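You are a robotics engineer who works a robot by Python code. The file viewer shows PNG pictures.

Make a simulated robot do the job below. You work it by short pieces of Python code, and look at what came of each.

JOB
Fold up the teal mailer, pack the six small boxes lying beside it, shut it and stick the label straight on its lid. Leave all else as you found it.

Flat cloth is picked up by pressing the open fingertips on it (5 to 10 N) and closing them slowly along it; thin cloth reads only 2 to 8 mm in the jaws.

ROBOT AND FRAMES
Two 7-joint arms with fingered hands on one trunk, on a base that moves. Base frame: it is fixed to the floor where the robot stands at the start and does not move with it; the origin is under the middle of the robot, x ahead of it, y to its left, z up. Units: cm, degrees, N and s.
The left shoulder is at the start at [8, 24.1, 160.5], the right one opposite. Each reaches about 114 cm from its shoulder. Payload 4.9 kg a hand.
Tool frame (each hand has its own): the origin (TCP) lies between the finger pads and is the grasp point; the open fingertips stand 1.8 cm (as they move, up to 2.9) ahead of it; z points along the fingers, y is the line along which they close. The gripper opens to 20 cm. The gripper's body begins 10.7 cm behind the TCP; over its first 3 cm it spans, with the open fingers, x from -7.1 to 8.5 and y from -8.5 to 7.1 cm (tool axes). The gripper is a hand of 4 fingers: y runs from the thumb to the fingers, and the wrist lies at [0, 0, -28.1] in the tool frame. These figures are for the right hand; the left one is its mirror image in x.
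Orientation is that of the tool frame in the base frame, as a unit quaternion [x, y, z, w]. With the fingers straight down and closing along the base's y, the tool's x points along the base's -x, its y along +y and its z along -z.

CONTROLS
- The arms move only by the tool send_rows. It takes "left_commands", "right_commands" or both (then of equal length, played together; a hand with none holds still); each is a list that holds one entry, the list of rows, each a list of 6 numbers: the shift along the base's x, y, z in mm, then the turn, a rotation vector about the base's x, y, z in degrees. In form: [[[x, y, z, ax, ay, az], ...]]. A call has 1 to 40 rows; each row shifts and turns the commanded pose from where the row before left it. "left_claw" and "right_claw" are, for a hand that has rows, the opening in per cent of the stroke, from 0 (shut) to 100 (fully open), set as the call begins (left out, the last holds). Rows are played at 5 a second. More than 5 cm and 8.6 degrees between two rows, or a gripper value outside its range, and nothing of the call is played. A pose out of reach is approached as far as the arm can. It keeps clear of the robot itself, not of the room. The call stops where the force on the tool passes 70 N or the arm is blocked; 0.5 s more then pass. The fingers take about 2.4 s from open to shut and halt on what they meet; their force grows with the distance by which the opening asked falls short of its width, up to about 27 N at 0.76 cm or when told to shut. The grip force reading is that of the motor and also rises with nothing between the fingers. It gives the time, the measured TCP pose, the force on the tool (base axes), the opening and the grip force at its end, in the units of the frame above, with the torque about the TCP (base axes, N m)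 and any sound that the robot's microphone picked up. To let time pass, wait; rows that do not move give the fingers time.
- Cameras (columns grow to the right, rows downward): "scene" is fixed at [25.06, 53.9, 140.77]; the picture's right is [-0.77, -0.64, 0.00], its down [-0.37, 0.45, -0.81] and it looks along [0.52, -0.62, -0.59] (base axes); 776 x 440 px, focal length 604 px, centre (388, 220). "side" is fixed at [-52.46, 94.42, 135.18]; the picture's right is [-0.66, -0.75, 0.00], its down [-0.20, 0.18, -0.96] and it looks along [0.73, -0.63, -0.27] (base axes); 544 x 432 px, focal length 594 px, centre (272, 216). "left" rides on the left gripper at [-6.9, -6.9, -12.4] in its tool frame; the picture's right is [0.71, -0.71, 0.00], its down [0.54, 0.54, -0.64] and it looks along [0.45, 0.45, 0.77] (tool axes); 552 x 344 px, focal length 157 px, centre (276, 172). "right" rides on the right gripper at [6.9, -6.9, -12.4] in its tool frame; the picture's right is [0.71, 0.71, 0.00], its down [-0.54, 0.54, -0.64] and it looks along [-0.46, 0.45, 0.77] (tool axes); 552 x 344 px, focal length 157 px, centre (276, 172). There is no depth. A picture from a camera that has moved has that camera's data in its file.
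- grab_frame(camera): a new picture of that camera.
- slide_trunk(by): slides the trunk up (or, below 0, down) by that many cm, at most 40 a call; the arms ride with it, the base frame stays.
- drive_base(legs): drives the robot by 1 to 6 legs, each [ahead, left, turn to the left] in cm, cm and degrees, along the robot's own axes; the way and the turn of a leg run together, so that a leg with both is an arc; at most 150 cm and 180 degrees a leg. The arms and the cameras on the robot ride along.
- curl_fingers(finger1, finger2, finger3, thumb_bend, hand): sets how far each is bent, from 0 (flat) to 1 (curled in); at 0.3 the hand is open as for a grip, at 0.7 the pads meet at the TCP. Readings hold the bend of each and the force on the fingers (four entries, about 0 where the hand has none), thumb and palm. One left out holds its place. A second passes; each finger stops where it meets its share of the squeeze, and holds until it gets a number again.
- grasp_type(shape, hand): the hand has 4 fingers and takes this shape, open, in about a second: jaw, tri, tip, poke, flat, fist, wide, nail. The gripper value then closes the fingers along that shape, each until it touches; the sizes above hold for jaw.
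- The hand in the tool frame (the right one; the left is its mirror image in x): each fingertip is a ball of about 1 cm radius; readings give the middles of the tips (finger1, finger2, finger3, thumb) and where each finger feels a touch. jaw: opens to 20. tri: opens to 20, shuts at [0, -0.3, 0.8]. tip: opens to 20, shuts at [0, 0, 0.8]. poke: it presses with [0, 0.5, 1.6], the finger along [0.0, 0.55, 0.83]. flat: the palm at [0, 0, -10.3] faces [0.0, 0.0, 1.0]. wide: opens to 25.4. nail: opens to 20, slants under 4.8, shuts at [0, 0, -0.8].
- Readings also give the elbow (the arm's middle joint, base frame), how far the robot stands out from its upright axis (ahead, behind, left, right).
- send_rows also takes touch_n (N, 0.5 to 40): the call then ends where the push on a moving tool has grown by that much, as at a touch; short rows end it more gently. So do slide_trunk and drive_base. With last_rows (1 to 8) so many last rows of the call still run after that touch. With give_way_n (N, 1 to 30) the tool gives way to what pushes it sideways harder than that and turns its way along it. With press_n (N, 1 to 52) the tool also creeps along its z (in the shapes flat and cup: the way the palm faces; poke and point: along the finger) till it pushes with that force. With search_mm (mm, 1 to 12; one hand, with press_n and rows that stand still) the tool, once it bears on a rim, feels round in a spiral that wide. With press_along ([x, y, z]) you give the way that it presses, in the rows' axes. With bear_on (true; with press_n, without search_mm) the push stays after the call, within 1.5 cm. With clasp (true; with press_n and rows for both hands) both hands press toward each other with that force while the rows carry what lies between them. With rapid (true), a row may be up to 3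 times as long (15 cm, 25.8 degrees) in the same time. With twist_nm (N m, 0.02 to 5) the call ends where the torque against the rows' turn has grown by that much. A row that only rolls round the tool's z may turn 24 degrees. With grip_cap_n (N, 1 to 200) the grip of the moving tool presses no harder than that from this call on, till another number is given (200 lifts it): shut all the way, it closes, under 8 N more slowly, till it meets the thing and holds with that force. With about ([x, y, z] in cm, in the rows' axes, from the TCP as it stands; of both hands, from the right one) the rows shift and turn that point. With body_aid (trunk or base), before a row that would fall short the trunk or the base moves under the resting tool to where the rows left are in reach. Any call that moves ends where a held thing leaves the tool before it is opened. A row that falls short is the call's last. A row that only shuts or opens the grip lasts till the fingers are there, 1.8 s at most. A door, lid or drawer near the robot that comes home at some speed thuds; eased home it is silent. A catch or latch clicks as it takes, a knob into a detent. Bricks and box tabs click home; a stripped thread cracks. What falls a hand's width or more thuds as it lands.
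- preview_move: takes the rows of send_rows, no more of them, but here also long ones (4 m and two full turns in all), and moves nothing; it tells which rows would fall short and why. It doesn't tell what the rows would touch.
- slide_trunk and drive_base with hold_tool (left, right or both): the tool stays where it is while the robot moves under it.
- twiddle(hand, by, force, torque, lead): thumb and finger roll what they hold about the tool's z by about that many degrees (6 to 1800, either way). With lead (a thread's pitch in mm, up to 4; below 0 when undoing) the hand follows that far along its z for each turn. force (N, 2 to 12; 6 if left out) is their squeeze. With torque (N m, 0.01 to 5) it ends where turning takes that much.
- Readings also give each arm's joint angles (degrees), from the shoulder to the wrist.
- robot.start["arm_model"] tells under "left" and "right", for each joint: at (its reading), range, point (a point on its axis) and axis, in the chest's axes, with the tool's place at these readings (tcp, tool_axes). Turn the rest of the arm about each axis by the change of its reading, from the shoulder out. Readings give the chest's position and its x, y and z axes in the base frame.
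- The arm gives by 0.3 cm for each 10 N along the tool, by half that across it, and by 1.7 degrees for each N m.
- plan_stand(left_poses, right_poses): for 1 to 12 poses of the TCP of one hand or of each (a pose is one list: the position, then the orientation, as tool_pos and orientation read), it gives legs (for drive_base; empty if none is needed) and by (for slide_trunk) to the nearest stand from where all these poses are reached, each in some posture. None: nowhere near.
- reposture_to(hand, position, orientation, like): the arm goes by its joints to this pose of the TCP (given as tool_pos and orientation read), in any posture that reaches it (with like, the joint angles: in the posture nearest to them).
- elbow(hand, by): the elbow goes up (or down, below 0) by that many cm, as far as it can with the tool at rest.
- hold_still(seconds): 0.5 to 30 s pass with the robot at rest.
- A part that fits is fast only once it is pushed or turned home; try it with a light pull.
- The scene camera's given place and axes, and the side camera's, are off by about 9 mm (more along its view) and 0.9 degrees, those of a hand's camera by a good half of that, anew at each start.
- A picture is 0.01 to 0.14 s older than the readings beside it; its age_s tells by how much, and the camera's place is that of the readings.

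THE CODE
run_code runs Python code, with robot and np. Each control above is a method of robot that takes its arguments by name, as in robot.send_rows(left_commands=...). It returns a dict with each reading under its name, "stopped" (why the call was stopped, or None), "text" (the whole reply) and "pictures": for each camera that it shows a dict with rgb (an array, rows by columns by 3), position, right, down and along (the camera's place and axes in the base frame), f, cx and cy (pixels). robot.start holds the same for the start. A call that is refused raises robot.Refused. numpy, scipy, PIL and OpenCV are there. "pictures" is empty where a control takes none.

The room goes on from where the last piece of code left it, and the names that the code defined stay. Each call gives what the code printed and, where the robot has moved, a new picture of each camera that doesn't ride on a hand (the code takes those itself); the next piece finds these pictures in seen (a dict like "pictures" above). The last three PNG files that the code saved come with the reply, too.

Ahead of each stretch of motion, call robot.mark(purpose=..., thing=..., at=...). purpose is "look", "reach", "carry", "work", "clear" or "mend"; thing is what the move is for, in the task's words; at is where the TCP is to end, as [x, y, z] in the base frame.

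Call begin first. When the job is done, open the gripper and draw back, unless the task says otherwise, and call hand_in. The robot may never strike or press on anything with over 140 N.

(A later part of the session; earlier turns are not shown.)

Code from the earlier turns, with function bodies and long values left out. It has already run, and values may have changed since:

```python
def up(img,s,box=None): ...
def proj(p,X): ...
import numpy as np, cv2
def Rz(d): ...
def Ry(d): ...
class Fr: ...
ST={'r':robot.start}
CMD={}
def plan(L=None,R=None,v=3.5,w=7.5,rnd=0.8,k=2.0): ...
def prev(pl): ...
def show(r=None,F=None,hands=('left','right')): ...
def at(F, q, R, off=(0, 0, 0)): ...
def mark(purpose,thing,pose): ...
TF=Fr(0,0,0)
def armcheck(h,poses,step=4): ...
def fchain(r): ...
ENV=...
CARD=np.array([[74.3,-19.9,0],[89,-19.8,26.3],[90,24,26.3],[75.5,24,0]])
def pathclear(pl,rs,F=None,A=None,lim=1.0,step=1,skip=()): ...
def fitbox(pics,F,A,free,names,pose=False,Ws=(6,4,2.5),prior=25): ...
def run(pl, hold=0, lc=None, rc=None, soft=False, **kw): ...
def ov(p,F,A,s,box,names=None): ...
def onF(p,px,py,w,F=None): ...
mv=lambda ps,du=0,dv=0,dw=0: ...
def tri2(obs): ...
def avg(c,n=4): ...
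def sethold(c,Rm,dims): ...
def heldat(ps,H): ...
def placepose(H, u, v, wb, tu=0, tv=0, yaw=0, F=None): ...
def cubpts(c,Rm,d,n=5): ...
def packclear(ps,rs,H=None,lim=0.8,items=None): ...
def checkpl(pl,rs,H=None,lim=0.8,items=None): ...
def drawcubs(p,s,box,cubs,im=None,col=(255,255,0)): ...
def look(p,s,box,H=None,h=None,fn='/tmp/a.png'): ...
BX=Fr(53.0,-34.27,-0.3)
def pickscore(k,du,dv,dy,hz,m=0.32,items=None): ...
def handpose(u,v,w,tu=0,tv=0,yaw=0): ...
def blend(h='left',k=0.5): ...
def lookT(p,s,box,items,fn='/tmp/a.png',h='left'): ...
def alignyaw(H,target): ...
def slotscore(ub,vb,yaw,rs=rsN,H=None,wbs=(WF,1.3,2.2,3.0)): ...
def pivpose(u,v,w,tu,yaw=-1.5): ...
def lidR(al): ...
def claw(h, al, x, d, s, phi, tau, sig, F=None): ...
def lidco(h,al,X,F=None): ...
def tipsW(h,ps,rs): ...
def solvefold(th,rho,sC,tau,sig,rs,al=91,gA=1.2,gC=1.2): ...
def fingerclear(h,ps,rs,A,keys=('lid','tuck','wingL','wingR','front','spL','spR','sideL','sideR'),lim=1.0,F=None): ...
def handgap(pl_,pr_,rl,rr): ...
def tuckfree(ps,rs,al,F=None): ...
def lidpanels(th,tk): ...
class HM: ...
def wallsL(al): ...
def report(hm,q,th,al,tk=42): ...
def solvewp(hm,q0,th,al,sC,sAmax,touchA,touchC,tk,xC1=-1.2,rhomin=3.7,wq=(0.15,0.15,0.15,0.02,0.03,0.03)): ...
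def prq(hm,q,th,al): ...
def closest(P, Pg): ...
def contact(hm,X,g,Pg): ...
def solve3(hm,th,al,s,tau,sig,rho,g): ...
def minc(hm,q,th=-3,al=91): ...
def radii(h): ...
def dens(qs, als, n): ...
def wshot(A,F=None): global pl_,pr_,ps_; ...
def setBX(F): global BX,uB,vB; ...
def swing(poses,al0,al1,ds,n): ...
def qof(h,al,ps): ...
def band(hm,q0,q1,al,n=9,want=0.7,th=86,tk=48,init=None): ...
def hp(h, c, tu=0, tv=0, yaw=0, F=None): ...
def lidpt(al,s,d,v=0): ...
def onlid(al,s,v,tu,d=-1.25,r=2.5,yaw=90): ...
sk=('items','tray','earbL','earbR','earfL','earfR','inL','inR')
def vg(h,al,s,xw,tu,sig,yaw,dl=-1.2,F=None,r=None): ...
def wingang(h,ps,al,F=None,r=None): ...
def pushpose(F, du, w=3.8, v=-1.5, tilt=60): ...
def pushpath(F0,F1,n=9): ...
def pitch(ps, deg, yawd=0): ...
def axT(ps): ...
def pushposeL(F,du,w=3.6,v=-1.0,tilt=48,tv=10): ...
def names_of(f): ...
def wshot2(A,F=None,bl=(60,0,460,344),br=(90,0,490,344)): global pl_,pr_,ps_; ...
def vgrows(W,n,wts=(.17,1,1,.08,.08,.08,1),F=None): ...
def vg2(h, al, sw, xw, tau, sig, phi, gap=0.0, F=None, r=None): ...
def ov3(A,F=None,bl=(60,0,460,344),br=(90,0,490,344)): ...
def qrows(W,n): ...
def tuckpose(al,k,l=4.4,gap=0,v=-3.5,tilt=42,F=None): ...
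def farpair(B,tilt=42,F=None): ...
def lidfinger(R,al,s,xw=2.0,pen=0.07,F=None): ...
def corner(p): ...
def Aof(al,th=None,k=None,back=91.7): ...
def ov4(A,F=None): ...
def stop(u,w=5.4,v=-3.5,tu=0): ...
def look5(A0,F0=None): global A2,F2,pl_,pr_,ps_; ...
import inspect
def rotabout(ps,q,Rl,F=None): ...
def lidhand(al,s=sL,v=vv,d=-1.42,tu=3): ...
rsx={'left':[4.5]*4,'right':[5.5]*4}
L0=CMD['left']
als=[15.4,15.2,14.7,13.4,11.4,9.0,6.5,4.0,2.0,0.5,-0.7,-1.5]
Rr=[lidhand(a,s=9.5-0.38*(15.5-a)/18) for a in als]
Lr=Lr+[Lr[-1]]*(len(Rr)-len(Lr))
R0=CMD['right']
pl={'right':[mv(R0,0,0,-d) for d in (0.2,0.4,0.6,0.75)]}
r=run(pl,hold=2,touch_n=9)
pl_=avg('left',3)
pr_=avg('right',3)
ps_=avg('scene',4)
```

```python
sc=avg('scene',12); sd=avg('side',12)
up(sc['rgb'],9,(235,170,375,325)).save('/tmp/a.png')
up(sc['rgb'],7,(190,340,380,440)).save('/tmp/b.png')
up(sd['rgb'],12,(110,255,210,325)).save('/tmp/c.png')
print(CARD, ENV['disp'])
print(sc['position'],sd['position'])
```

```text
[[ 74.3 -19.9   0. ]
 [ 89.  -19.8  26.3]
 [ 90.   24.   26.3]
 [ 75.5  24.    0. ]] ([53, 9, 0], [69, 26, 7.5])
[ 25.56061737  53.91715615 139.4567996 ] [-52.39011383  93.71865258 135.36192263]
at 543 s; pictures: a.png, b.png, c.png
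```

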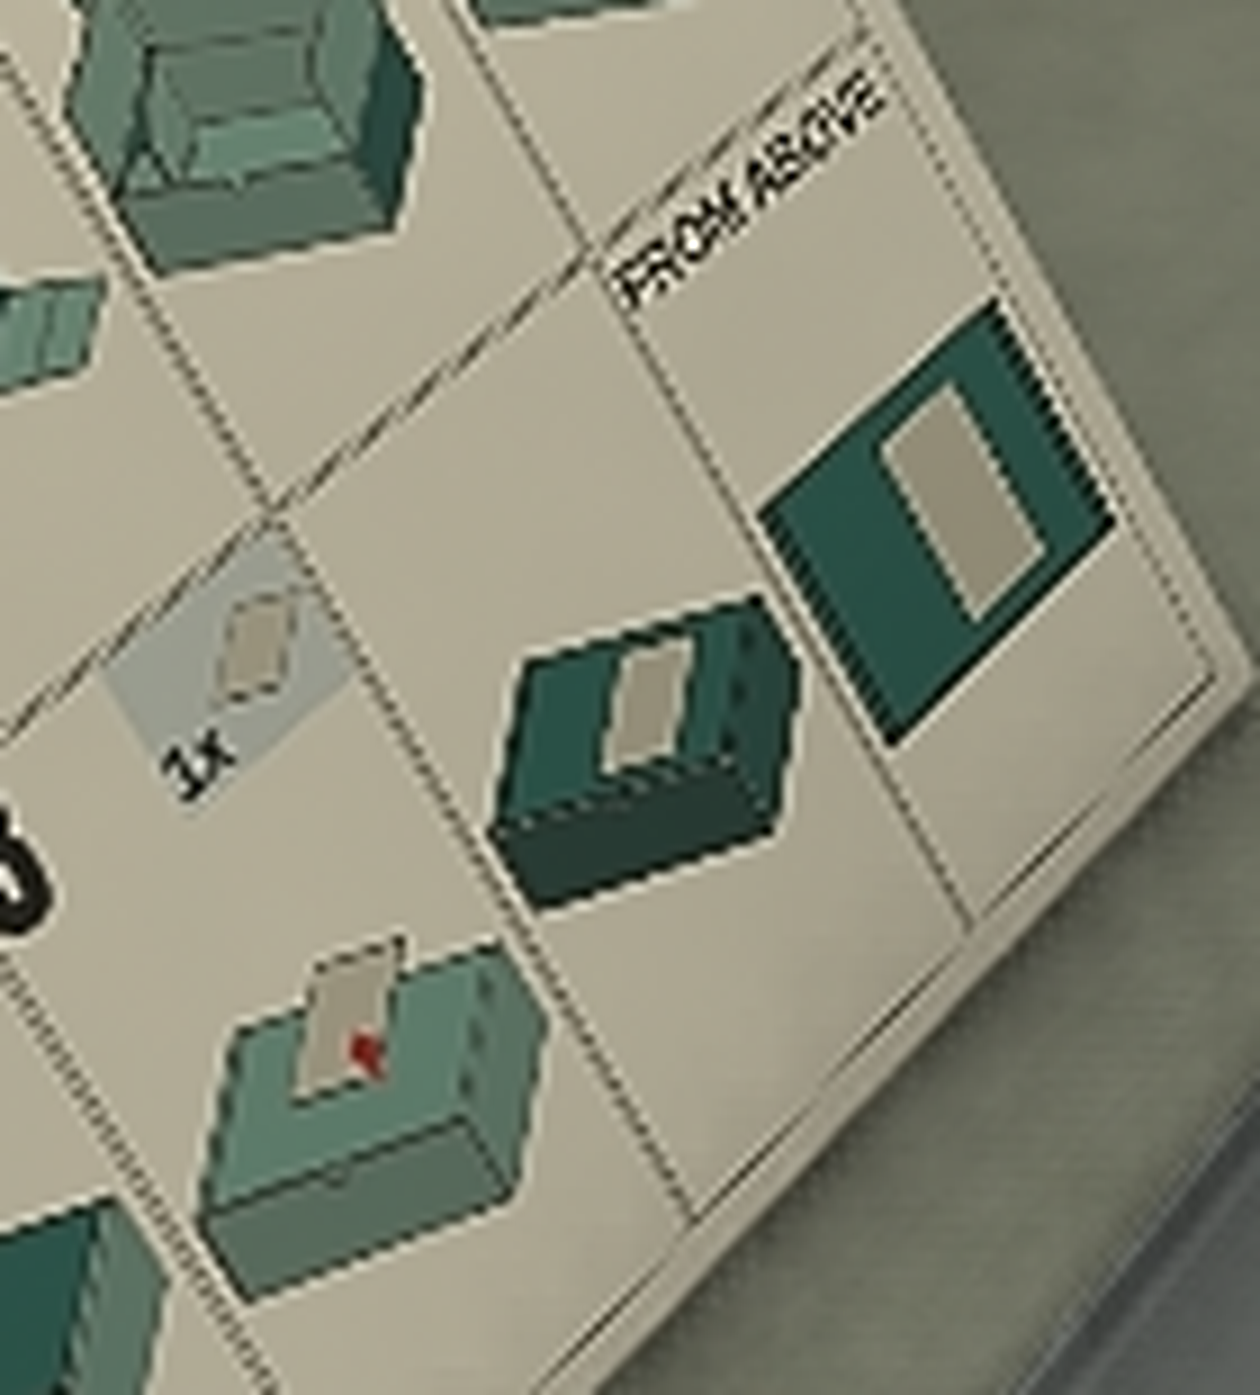

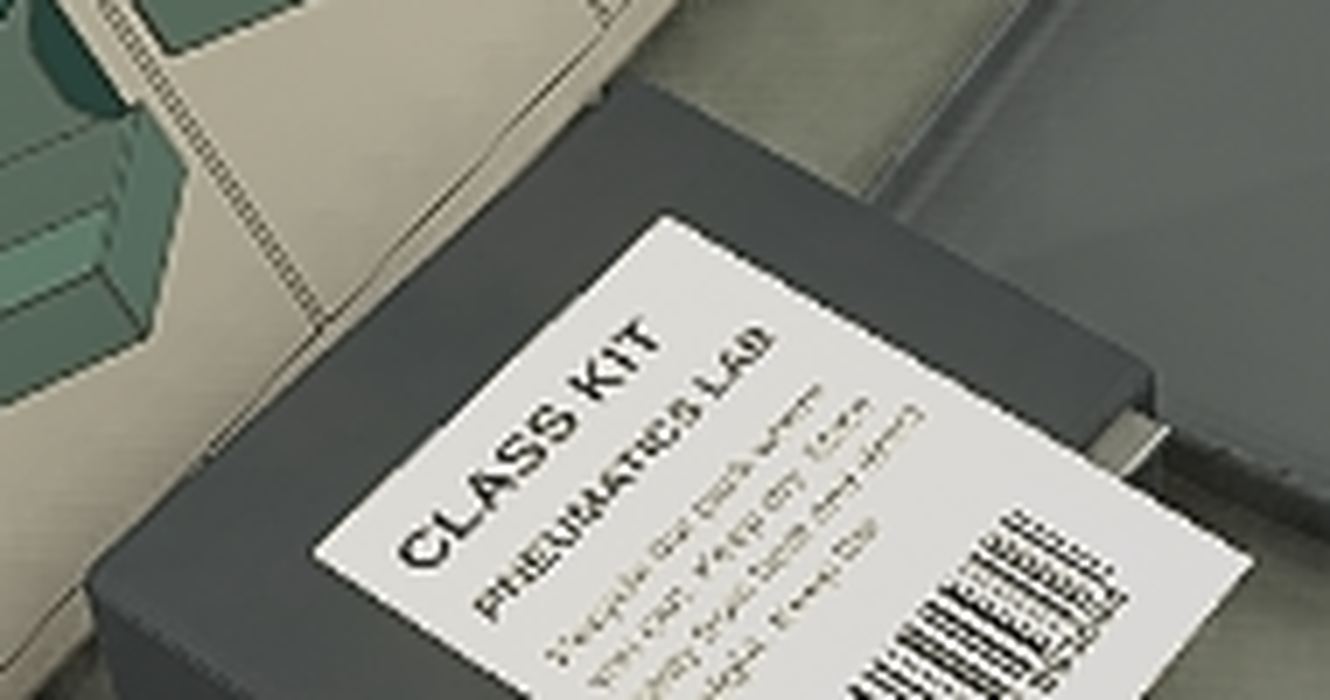

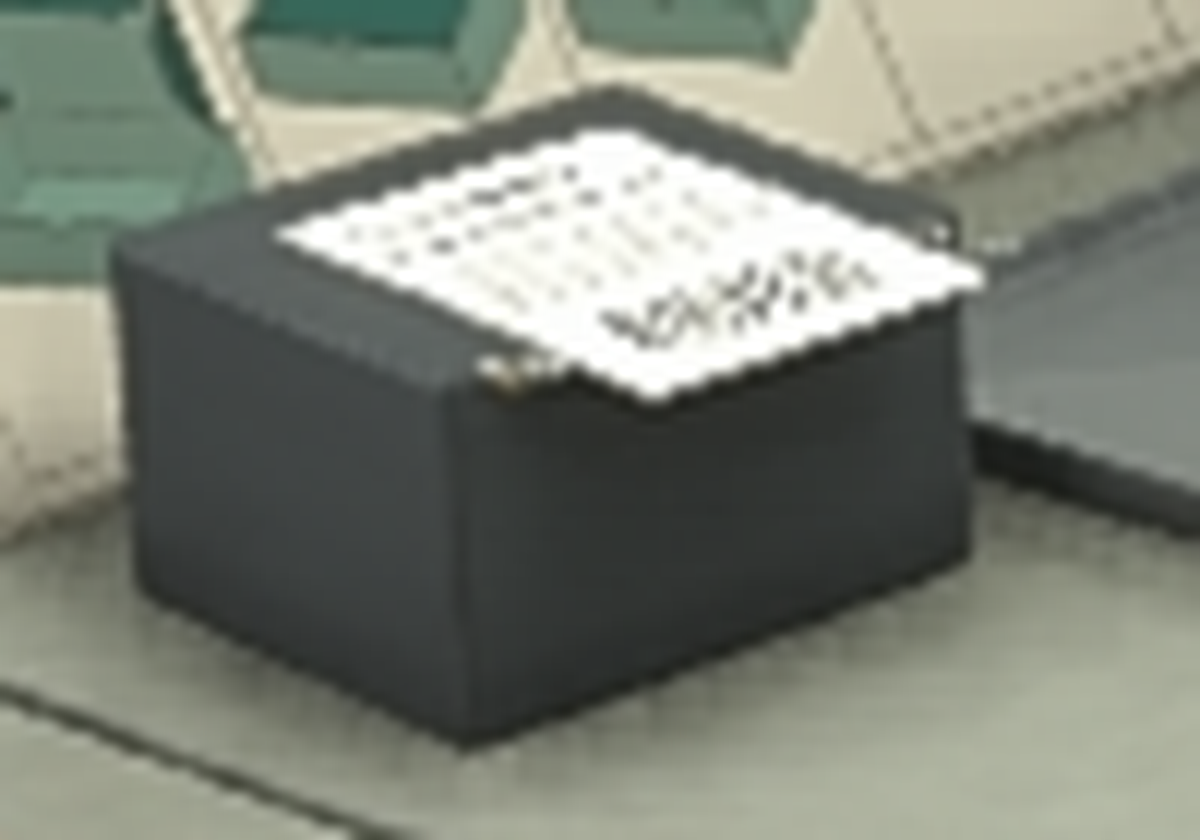

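```python
import cv2
from scipy.ndimage import map_coordinates, gaussian_filter
from scipy.optimize import least_squares
Hm=cv2.getPerspectiveTransform(np.float32([[755,513],[997,297],[1118,522],[892,750]]),np.float32([[11.65,7.55],[-11.65,7.55],[-11.65,-7.55],[11.65,-7.55]]))
lc_=cv2.perspectiveTransform(np.float32([[[879,447],[951,381],[1047,549],[978,620]]]),Hm)[0]
print('card label (v,u)',lc_.round(2).tolist(),lc_.mean(0).round(2))
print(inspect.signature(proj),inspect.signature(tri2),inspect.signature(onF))
print(proj(sc,TF.p(np.array([56.2,14.1,7.3]))))
for nm1,(p1,p2) in dict(BR=((285.0,370.4),(160.8,265.2)),BL=((234.3,418.9),(132.3,274.75)),FR=((369.0,420.7),(192.9,278.3))).items():
    try: print(nm1,tri2(sc,p1,sd,p2))
    except Exception as e: print(e)
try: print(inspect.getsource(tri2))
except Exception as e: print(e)
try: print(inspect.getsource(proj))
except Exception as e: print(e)
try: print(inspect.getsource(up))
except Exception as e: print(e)
```

```text
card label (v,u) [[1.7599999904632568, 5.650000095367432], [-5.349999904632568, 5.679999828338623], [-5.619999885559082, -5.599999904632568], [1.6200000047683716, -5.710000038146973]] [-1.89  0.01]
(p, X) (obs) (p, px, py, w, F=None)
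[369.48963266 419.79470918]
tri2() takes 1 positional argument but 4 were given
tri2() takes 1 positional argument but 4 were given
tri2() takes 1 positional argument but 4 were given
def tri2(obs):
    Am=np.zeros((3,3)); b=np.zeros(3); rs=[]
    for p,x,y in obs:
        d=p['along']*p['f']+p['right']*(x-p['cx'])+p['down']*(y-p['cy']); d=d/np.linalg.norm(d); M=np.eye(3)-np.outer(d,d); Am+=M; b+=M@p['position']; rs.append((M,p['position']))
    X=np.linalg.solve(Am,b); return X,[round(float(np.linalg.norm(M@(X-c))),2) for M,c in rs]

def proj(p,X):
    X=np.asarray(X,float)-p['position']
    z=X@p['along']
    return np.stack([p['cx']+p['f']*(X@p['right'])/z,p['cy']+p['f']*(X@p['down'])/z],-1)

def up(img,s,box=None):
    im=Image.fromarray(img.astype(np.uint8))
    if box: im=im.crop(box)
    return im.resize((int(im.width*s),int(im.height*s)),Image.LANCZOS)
at 543 s; pictures: none, as the robot has not moved
```

```python
for nm1,(p1,p2) in dict(BR=((285.0,370.4),(160.8,265.2)),BL=((234.3,418.9),(132.3,274.75)),FR=((369.0,420.7),(192.9,278.3)),
      dBR=((190+630/7,340+72/7),(110+618/12,255+80/12)),dBL=((190+85/7,340+580/7),(110+108/12,255+248/12)),dFR=((190+1158/7,340+372/7),(110+960/12,255+212/12))).items():
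    X_,e_=tri2([(sc,*p1),(sd,*p2)]); print(nm1,TF.inv(X_).round(2),e_)
for nm1,(px,py) in dict(botFL=(465,755),botFR=(975,555),botBL=(135,590)).items():
    print(nm1,onF(sd,110+px/12,255+py/12,0,TF))
def labcorners(x):
    a,b,w,h,Ll,Wl,pt=x
    Rl=Rz(h)@Ry(pt)
    return np.array([TF.p(np.array([a,b,w])+Rl@np.array([su*Ll/2,sv*Wl/2,0])) for su,sv in ((1,-1),(1,1),(-1,1),(-1,-1))])
def edgepts(p,Cn,n=14,W=2.5,sign=-1,ch=None):
    g=p['rgb'].astype(float).mean(2) if ch is None else ch(p['rgb'].astype(float)); P2=proj(p,Cn); cen=P2.mean(0); out=[]
    for i in range(4):
        A_,B_=P2[i],P2[(i+1)%4]; t_=(B_-A_)/np.linalg.norm(B_-A_); n_=np.array([t_[1],-t_[0]])
        if n_@(A_-cen)<0: n_=-n_
        for s in np.linspace(0.12,0.88,n):
            q=A_+s*(B_-A_); ds=np.arange(-W,W+0.01,0.1); xy=q+ds[:,None]*n_
            if xy.min()<2 or xy[:,0].max()>g.shape[1]-2 or xy[:,1].max()>g.shape[0]-2: continue
            pr=np.mean([map_coordinates(g,[(xy+k*t_)[:,1]-0.5,(xy+k*t_)[:,0]-0.5],order=1) for k in (-1,0,1)],0)
            gr=np.gradient(gaussian_filter(pr,4))*sign; j=gr.argmax()
            if 2<j<len(ds)-3 and gr[j]>1.5: out.append((i,xy[j]))
    return out
def edgeres(p,Cn,E):
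    P2=proj(p,Cn); o=[]
    for i,q in E:
        A_,B_=P2[i],P2[(i+1)%4]; t_=(B_-A_)/np.linalg.norm(B_-A_); o.append((q-A_)@np.array([t_[1],-t_[0]]))
    return np.array(o)
xl=np.array([62,18,7.3,0,11.3,7.3,0.])
for Wd in (5,3,2.5,2):
    Es=[edgepts(p,labcorners(xl),W=Wd) for p in (sc,sd)]
    so=least_squares(lambda x:np.concatenate([edgeres(p,labcorners(x),E) for p,E in zip((sc,sd),Es)]+[[x[6]*0.5]]),xl,loss='soft_l1',f_scale=0.4); xl=so.x
    print(xl.round(2),[len(E) for E in Es],np.sqrt(np.mean(so.fun**2)).round(2))
print(TF.inv(labcorners(xl)).round(2))
```

```text
BR [67.43 13.15  7.81] [0.08, 0.08]
BL [68.53 20.65  7.54] [0.19, 0.19]
FR [56.13 14.29  7.43] [0.02, 0.02]
dBR [69.87 10.71  7.46] [0.04, 0.04]
dBL [71.29 22.29  7.2 ] [0.1, 0.1]
dFR [59.16 11.98  7.41] [0.06, 0.06]
botFL [6.10511989e+01 2.33839377e+01 1.42108547e-14]
botFR [59.8274145  11.43718446  0.        ]
botBL [71.81634129 22.03009312  0.        ]
[62.09 17.77  7.7  -3.24 11.34  7.8  -1.85] [19, 56] 2.16
[62.21 17.54  7.6  -5.79 11.38  7.87 -1.31] [31, 56] 0.28
[62.23 17.44  7.57 -6.17 11.37  7.72 -1.27] [34, 56] 0.21
[62.23 17.42  7.56 -6.23 11.36  7.69 -1.29] [34, 56] 0.24
[[67.46 12.98  7.69]
 [68.29 20.63  7.69]
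 [57.   21.86  7.44]
 [56.17 14.22  7.44]]
at 543 s; pictures: none, as the robot has not moved
```

```python
pr_=avg('right',6); pl_=avg('left',6)
up(pr_['rgb'],4,(200,0,470,240)).save('/tmp/a.png')
up(pr_['rgb'],10,(330,0,450,110)).save('/tmp/b.png')
F2,A2=fitbox([pl_,pr_,sc],BX,Aof(-1,87,90,92),['back','front','lid'],['front','sideL','sideR','lid','spR','spL','back'],pose=True,Ws=(6,4,2.5))
print(A2['back'],A2['front'],A2['lid'],F2.a,F2.b,F2.h)
ov(sc,F2,A2,8,(445,140,605,290),['front','sideL','sideR','lid','back']).save('/tmp/c.png') if False else None
for px,py in ((100+965/3,40+10/3),(100+882/3,40+185/3),(100+718/3,40+528/3)): print('wall',onF(pr_,px,py,6.62,BX))
for px,py in ((100+925/3,40+10/3),(100+850/3,40+185/3),(100+702/3,40+515/3)): print('lid',onF(pr_,px,py,6.45,BX))
for px,py in ((100+318/3,40+10/3),(100+357/3,40+185/3),(100+403/3,40+405/3)): print('hinge',onF(pr_,px,py,6.72,BX))
```

```text
fit {'back': (91.2, 0.6), 'front': (87.6, 0.9), 'lid': (86.5, 0.9), 'a': (54.5, 0.1), 'b': (-36.1, 0.0), 'h': (-0.8, 0.1)} 202 0.57
91.22241682821567 87.63567596971896 86.54110707129915 54.54449822516897 -36.06368194043068 -0.8259006643048495
wall [ -8.40532281 -10.10492731   6.62      ]
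wall [-8.36741643 -6.19117304  6.62      ]
wall [-8.13441571 10.86580815  6.62      ]
lid [ -7.58418345 -10.09898445   6.45      ]
lid [-7.56204147 -6.13299357  6.45      ]
lid [-7.13937815 10.00964536  6.45      ]
hinge [  6.93262242 -10.04760315   6.72      ]
hinge [ 6.91954303 -6.04950973  6.72      ]
hinge [7.01788937 2.61044564 6.72      ]
at 543 s; pictures: a.png, b.png
```

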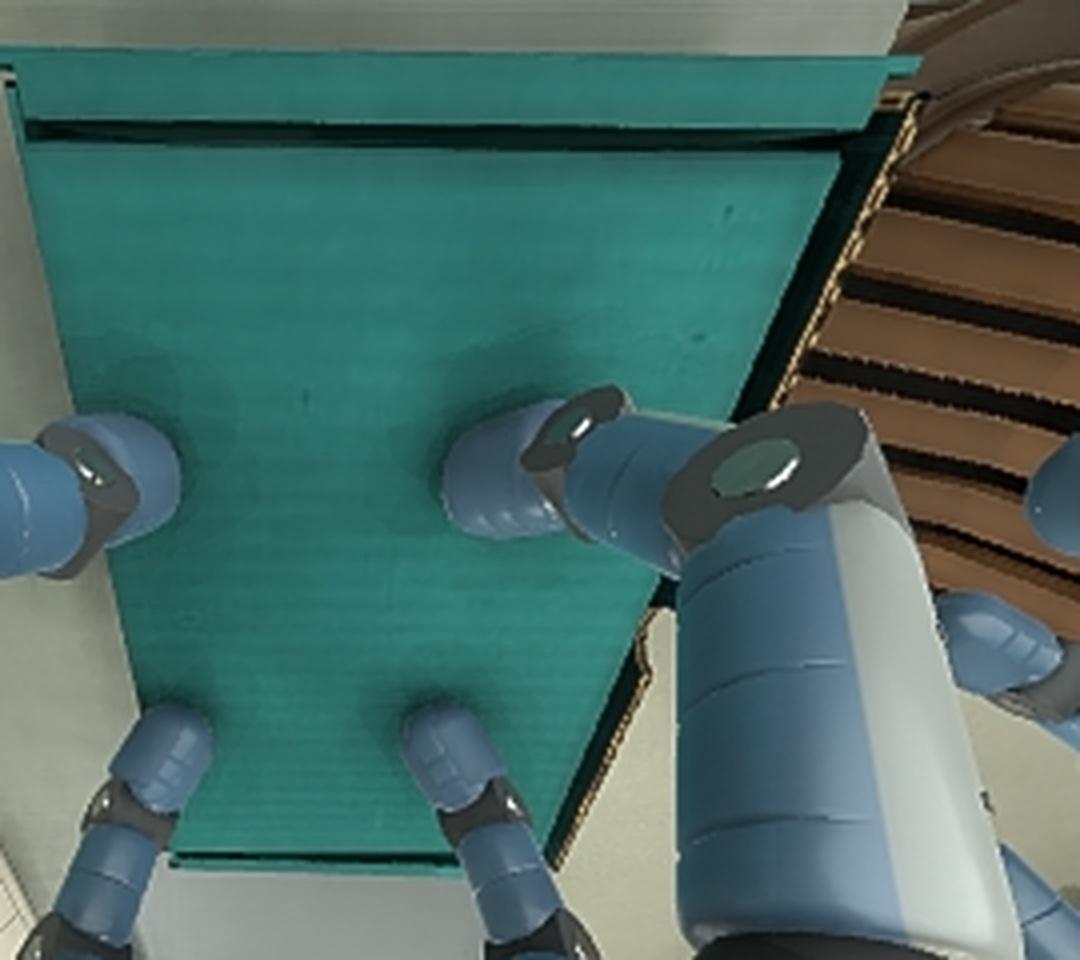

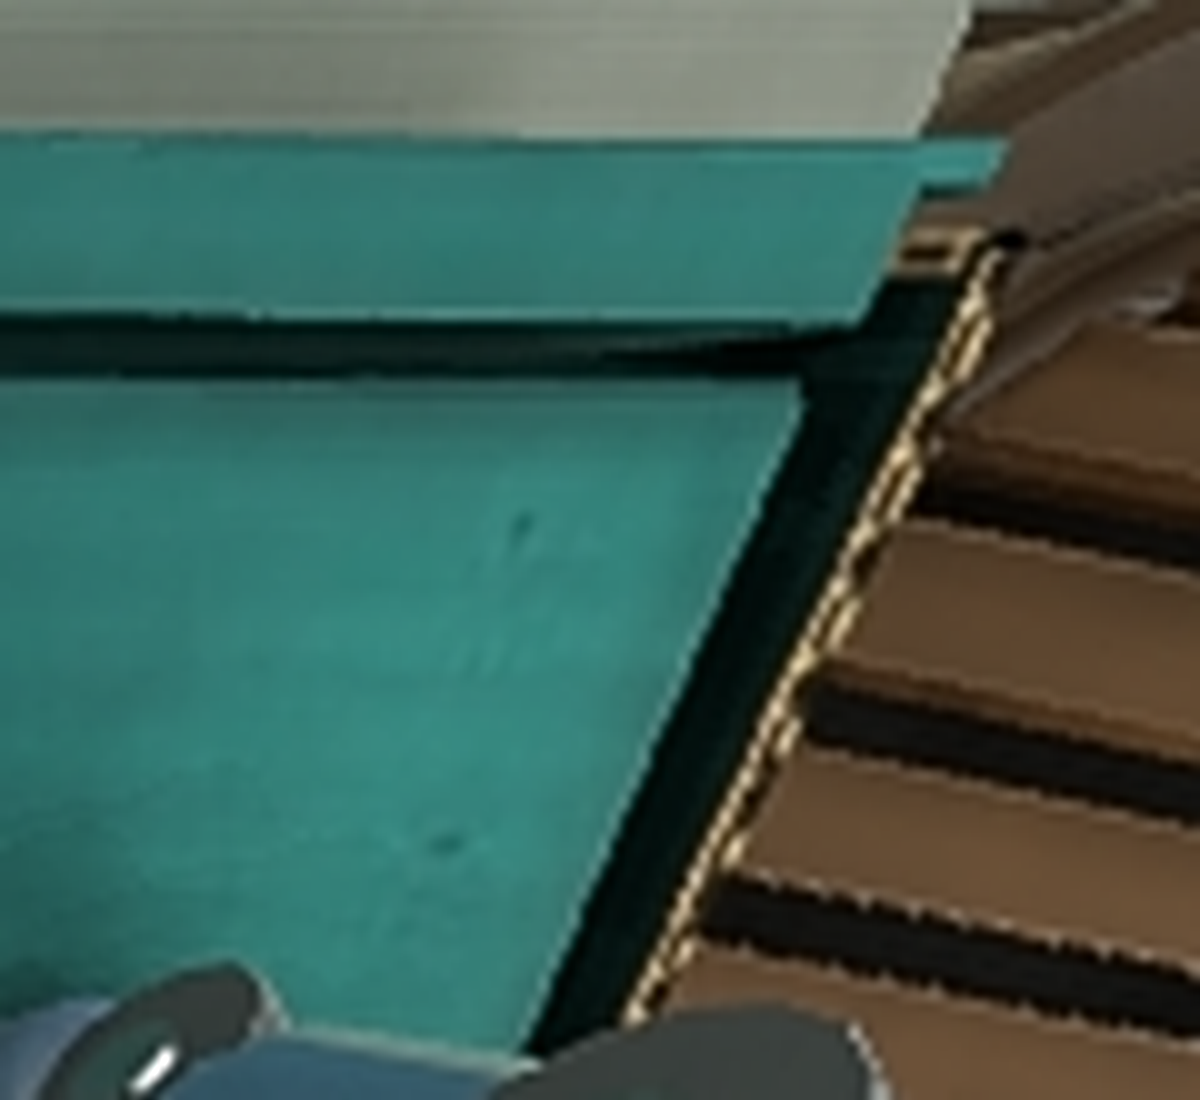

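```python
setBX(F2)
for r_ in (1,2,3,11): print(r_,np.round(fchain(r_),2).tolist())
```

```text
1 [[5.8, -11.3], [5.5, -4.7], [3.0, -1.0], [1.0, 0.8]]
2 [[5.8, -11.3], [6.08, -4.7], [3.83, -1.17], [2.0, 0.8]]
3 [[5.8, -11.3], [6.71, -4.78], [4.69, -1.24], [3.0, 0.8]]
11 [[5.8, -11.3], [9.2, -5.7], [10.5, -1.9], [11.0, 0.8]]
at 543 s; pictures: none, as the robot has not moved
```

```python
LB=Fr(62.23,17.42,-6.2)
print('bar',onF(sc,190+1120/7,340+412/7,7.3,LB),onF(sc,190+1170/7,340+425/7,7.3,LB),'side bar',onF(sd,110+515/12,255+385/12,7.3,LB))
def pinchR(ph,yaw=0,roll=0):
    c,s=np.cos(np.radians(ph)),np.sin(np.radians(ph))
    return Rz(yaw)@np.c_[[0,-1,0],[-s,0,-c],[c,0,-s]]@Rz(roll)
def pinch(F,q,ph,yaw=0,roll=0): return at(F,q,pinchR(ph,yaw,roll),(0,0,0.8))
L0=CMD['left']
Rl0=TF.R.T@L0[1]; print(Rl0.round(2)); 
from scipy.spatial.transform import Rotation as Rot
print(Rot.from_matrix(pinchR(48).T@Rl0).as_rotvec(degrees=True))
G0=pinch(LB,(-4.58,0,7.45),15)
PRE=pinch(LB,(-15,0,15),28)
print(TF.inv(L0[0]),TF.inv(PRE[0]))
WL=[pinch(TF,(38,-28,13),50,0,105),pinch(TF,(40,-5,17),48,-3,50),PRE]
pl=plan(L=WL,v=4.0,w=8.0)
print(len(pl['left']))
armcheck('left',pl['left']+plan(L=[PRE,G0])['left'][-3:],step=3)
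print(prev(pl))
```

```text
bar [-2.40504566 -4.94993849  7.3       ] [-3.17644897 -5.17428319  7.3       ] side bar [-3.02719934  5.03784488  7.3       ]
[[ 0.54  0.51  0.67]
 [ 0.73 -0.68 -0.07]
 [ 0.42  0.52 -0.74]]
[  -4.47409926    1.86293336 -136.7245591 ]
[ 38.67245332 -38.39705814   8.0308575 ] [46.61550898 19.11627655 15.37557725]
30
l [ 39. -38.   8.] [-10. -14. -39.  98. -41. -59.  17.] 0.0 elbow [-7. -5. 35.] wrist [ 20. -36.  29.]
l [ 38. -36.   9.] [-17. -15. -33. 102. -41. -61.  39.] 0.0 elbow [-7. -4. 35.] wrist [ 20. -35.  30.]
l [ 38. -34.  10.] [-23. -16. -27. 105. -40. -63.  61.] 0.0 elbow [-8. -2. 35.] wrist [ 19. -33.  31.]
l [ 38. -32.  11.] [-28. -17. -22. 108. -39. -65.  83.] 0.0 elbow [-8. -1. 35.] wrist [ 19. -32.  32.]
l [ 38. -30.  13.] [-32. -19. -17. 112. -37. -67. 105.] 0.0 elbow [-9.  1. 35.] wrist [ 19. -30.  34.]
l [ 38. -27.  14.] [-34. -21. -12. 116. -34. -67. 126.] 0.0 elbow [-10.   3.  36.] wrist [ 20. -27.  35.]
l [ 38. -17.  15.] [-31. -30.  -2. 124. -24. -60. 137.] 0.0 elbow [-15.   6.  38.] wrist [ 20. -17.  37.]
l [39. -7. 17.] [-15. -34.   4. 128.  -5. -53. 136.] 0.0 elbow [-20.   2.  39.] wrist [21. -6. 38.]
l [42.  4. 17.] [  6. -31.  11. 122.  29. -47. 118.] 0.0 elbow [-19.  -5.  38.] wrist [21.  6. 35.]
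l [45. 15. 16.] [ 23. -21.  15. 109.  55. -52. 108.] 0.0 elbow [-11.  -8.  36.] wrist [22. 18. 31.]
l [54. 18. 10.] [ 27.  -9.  13.  84.  80. -45.  88.] 0.0 elbow [-2. -4. 34.] wrist [27. 21. 19.]
l [57. 18.  8.] [ 27.  -4.  12.  72.  91. -44.  74.] 0.0 elbow [ 1. -3. 34.] wrist [30. 21. 15.]
preview 30 rows: every row is in reach
left fingertips at the last pose, as now bent (base frame): [[41.9, 32.9, 95.0], [40.2, 28.3, 91.0], [42.8, 24.0, 94.9], [44.4, 28.7, 98.8]]
None
at 543 s; pictures: scene, side
```

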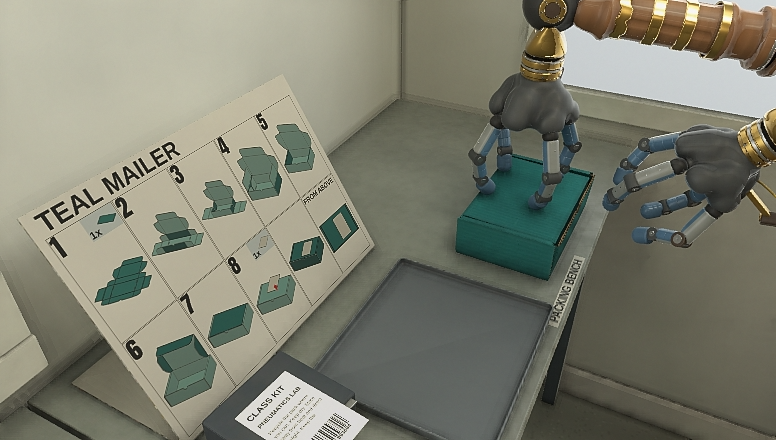

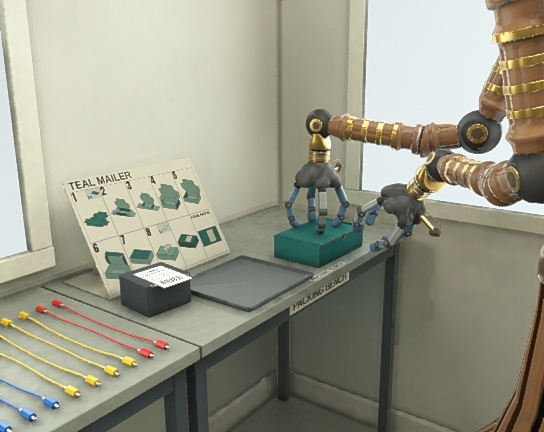

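```python
def sm(t): return t*t*(3-2*t)
q0=TF.inv(L0[0]+0.8*L0[1][:,2]); q1=TF.inv(PRE[0]+0.8*PRE[1][:,2])
Rres=Rot.from_matrix(pinchR(48,0,-136.7).T@Rl0).as_rotvec()
n=29; Ls=[]
ts=np.cumsum(np.r_[0.5,np.ones(n-2),0.5]); ts/=ts[-1]
for t in ts:
    s=0.35*t+0.65*sm(t)
    q=np.array([q0[0]+(q1[0]-q0[0])*s**2.2,q0[1]+(q1[1]-q0[1])*s,q0[2]+(q1[2]-q0[2])*(1-(1-s)**2.5)])
    Rl=pinchR(48+(28-48)*sm(np.clip((t-0.35)/0.65,0,1)),-6.2*s,-136.7-223.3*t)@Rot.from_rotvec(Rres*(1-t)**2).as_matrix()
    Ls.append(at(TF,q,Rl,(0,0,0.8)))
ang=[np.degrees(Rot.from_matrix(b[1]@a[1].T).magnitude()) for a,b in zip([L0]+Ls,Ls)]; st=[np.linalg.norm(b[0]-a[0]) for a,b in zip([L0]+Ls,Ls)]
print(np.round(ang,1),np.round(st,1))
def rpress(u,w,v=-1.9,tu=10,r=3.5): return hp('right',[u+0.707*r*np.cos(np.radians(tu)),v,w+0.707*r*np.sin(np.radians(tu))],tu,0,90)
RW=rpress(8.0,12.5)
Rs=plan(R=[mv(CMD['right'],0.2,0,2.5),RW],v=1.5)['right']
print(len(Rs))
pl={'left':Ls,'right':Rs+[Rs[-1]]*(n-len(Rs))}
Ash=Aof(-1,87,90,91.3)
pathclear(pl,{'left':[4.5]*4,'right':[4.5]*4},BX,Ash,lim=2.5,skip=sk)
armcheck('left',Ls,step=4); armcheck('right',Rs,step=20)
print(prev(pl))
```

```text
[4.  7.9 7.9 7.9 7.8 7.8 7.8 7.8 7.8 7.8 7.8 7.8 7.8 7.8 7.8 7.9 7.9 7.9
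 8.  8.  8.  8.  8.  8.  8.  8.  7.9 7.9 4. ] [0.4 1.  1.3 1.5 1.8 2.  2.1 2.3 2.4 2.5 2.6 2.7 2.7 2.8 2.8 2.8 2.7 2.7
 2.6 2.5 2.4 2.3 2.1 2.  1.8 1.5 1.3 1.  0.4]
10
0 r {'back': (1.7, 'thtip'), 'lid': (0.7, 'f1tip')}
1 r {'back': (2.4, 'thtip'), 'lid': (1.8, 'f1tip')}
l [ 39. -38.   8.] [-10. -14. -39.  98. -41. -59.  18.] 0.0 elbow [-7. -5. 35.] wrist [ 20. -36.  29.]
l [ 39. -33.  10.] [-18. -19. -27. 105. -41. -57.  46.] 0.0 elbow [-10.  -2.  35.] wrist [ 19. -31.  30.]
l [ 39. -24.  12.] [-25. -25. -13. 114. -34. -55.  69.] 0.0 elbow [-13.   2.  36.] wrist [ 20. -23.  32.]
l [ 40. -14.  14.] [-21. -32.  -3. 121. -20. -48.  84.] 0.0 elbow [-18.   3.  38.] wrist [ 20. -13.  34.]
l [41. -3. 15.] [ -6. -34.   5. 121.   6. -39.  84.] 0.0 elbow [-21.  -1.  39.] wrist [20. -2. 33.]
l [43.  7. 15.] [ 13. -30.  10. 116.  40. -41.  76.] 0.0 elbow [-17.  -7.  38.] wrist [21.  9. 32.]
l [45. 15. 15.] [ 28. -21.  12. 108.  57. -50.  86.] 0.0 elbow [-10.  -9.  36.] wrist [21. 17. 29.]
l [47. 19. 15.] [ 35. -16.  11. 103.  61. -56. 107.] 0.0 elbow [-6. -8. 35.] wrist [22. 22. 29.]
l [47. 19. 15.] [ 38. -16.   9. 103.  60. -57. 107.] 0.0 elbow [-6. -8. 35.] wrist [22. 22. 29.]
r [ 56. -37.   9.] [ -21.   14.    8.   83.   -2.  -95. -121.] 0.0 elbow [ 15. -47.  36.] wrist [ 56. -37.  37.]
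r [ 65. -38.  14.] [ -17.   20.    5.   81.   -4.  -90. -122.] 0.0 elbow [ 19. -47.  38.] wrist [ 60. -38.  41.]
preview 29 rows: every row is in reach
left fingertips at the last pose, as now bent (base frame): [[41.9, 32.8, 95.0], [40.2, 28.3, 91.0], [42.8, 24.0, 94.9], [44.4, 28.7, 98.8]]
right fingertips at the last pose, as now bent (base frame): [[68.5, -28.4, 92.1], [67.1, -20.8, 92.1], [74.4, -19.3, 93.5], [76.0, -26.9, 93.5]]
None
at 543 s; pictures: scene, side
```

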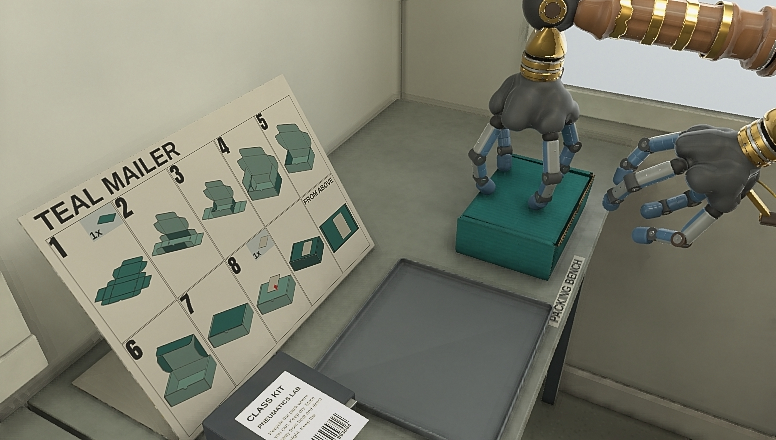

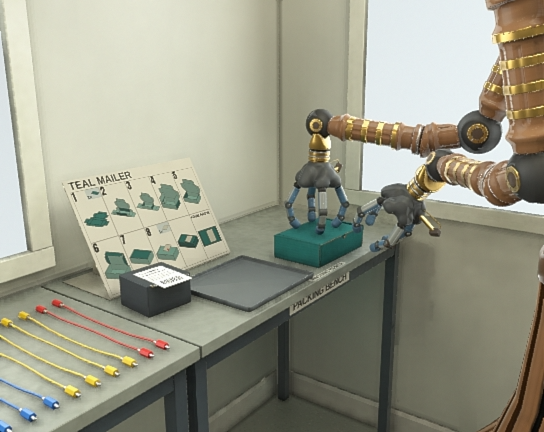

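```python
mark('reach','label',PRE)
r=run(pl,rc=25)
show(F=TF)
r=robot.grasp_type(shape='tip',hand='left'); ST['r']=r
print(r['text'][:1500])
sc2=avg('scene',6); pl_=avg('left',6); pr_=avg('right',4)
up(sc2['rgb'],8,(445,140,605,290)).save('/tmp/a.png')
up(pl_['rgb'],2.5).save('/tmp/b.png')
up(pr_['rgb'],2.5).save('/tmp/c.png')
```

```text
t 550.2 stopped None | chest [-0.49, -28.33, 158.84] []
  left tcp [46.67 19.29 15.34] err [ 0.05  0.17 -0.04] 0.5 F [ 0.6 -0.3 -0.5] M [0.01 0.02 0.02] w 6.85 ff [0.0, 0.0, 0.0, 0.1, 0.0, 0.0]
     tips [[47.8, 23.7, 15.0], [45.2, 19.5, 11.1], [46.9, 14.8, 14.9], [49.5, 18.9, 18.8]] q [19, -18, 22, 104, 62, -51, 110] elbowT [-9. -6. 35.]
  right tcp [ 64.83 -37.99  13.73] err [0.01 0.12 0.01] 0.4 F [ 0.5 -0.  -0.2] M [-0.01 -0.01 -0.01] w 5.06 ff [0.0, 0.0, 0.0, 0.0, 0.1, 0.1]
     tips [[62.5, -40.4, 12.5], [62.7, -35.6, 12.5], [67.5, -35.6, 13.3], [67.4, -40.5, 13.3]] q [-20, 19, 9, 82, -5, -90, -123] elbowT [ 19. -46.  38.]
clock: 551.1
left_tool_pos: [41.63, 28.57, 95.33]
left_orientation: [0.636, -0.577, 0.342, -0.383]
left_wrist_force: [0.1, 0.4, 0.2]
left_wrist_torque: [-0.03, 0.01, 0.02]
left_grip_width: 19.27
left_grasp_force: 0.0
left_shape: tip
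left_bend: [0.11, 0.31, 0.12, 0.32]
left_finger forces: [0.0, 0.0, 0.0, 0.1, 0.1, 0.0]
left_fingertips: [[-13.72, 0.0, -0.64], [0.0, 10.77, 0.9], [13.6, 0.01, -0.49], [0.0, -10.79, 0.87]]
left_joint angles: [19.3, -17.8, 22.1, 103.6, 62.3, -51.3, 110.2]
left_elbow: [-7.37, -7.38, 114.9]
right_tool_pos: [71.3, -23.67, 93.71]
right_orientation: [-0.468, 0.879, -0.026, 0.087]
right_wrist_force: [1.1, 0.9, 0.3]
right_wrist_torque: [-0.02, -0.01, -0.02]
right_grip_width: 5.06
right_grasp_force: 0.0
right_shape: jaw
right_bend: [0.6, 0.6, 0.6, 0.6]
right_finger forces: [0.0, 0.0, 0.0, 0.0, 0.1, 0.0]
right_fingertips: [[3.45, 0.01, 0.76], [0.02, 3.38, 0.82], [-3.48, -0.01, 0.88], [0.0, -3.49, 0.88]]
right_joint angles: [-19.8, 19.1, 9.1, 81.7, -5.1, -90.3, -123.4]
right_elbow: [28.32, -41.13, 117.87]
trunk travel left (down, up): [-60.6, 23.4]
robot x, y, heading: [-0.85, -28.73, 12.3]
stands out: [77.8, 30.0, 61.8, 34.0]
chest position: [-0.51, -28.33, 158.84]
chest axes: [[0.9774, 0.2115, -0.0027], [-0.2115, 0.9774, -0.0009], [0.0024, 0.0014, 1.0]]
at 551 s; pictures: scene, side, a.png, b.png, c.png
```

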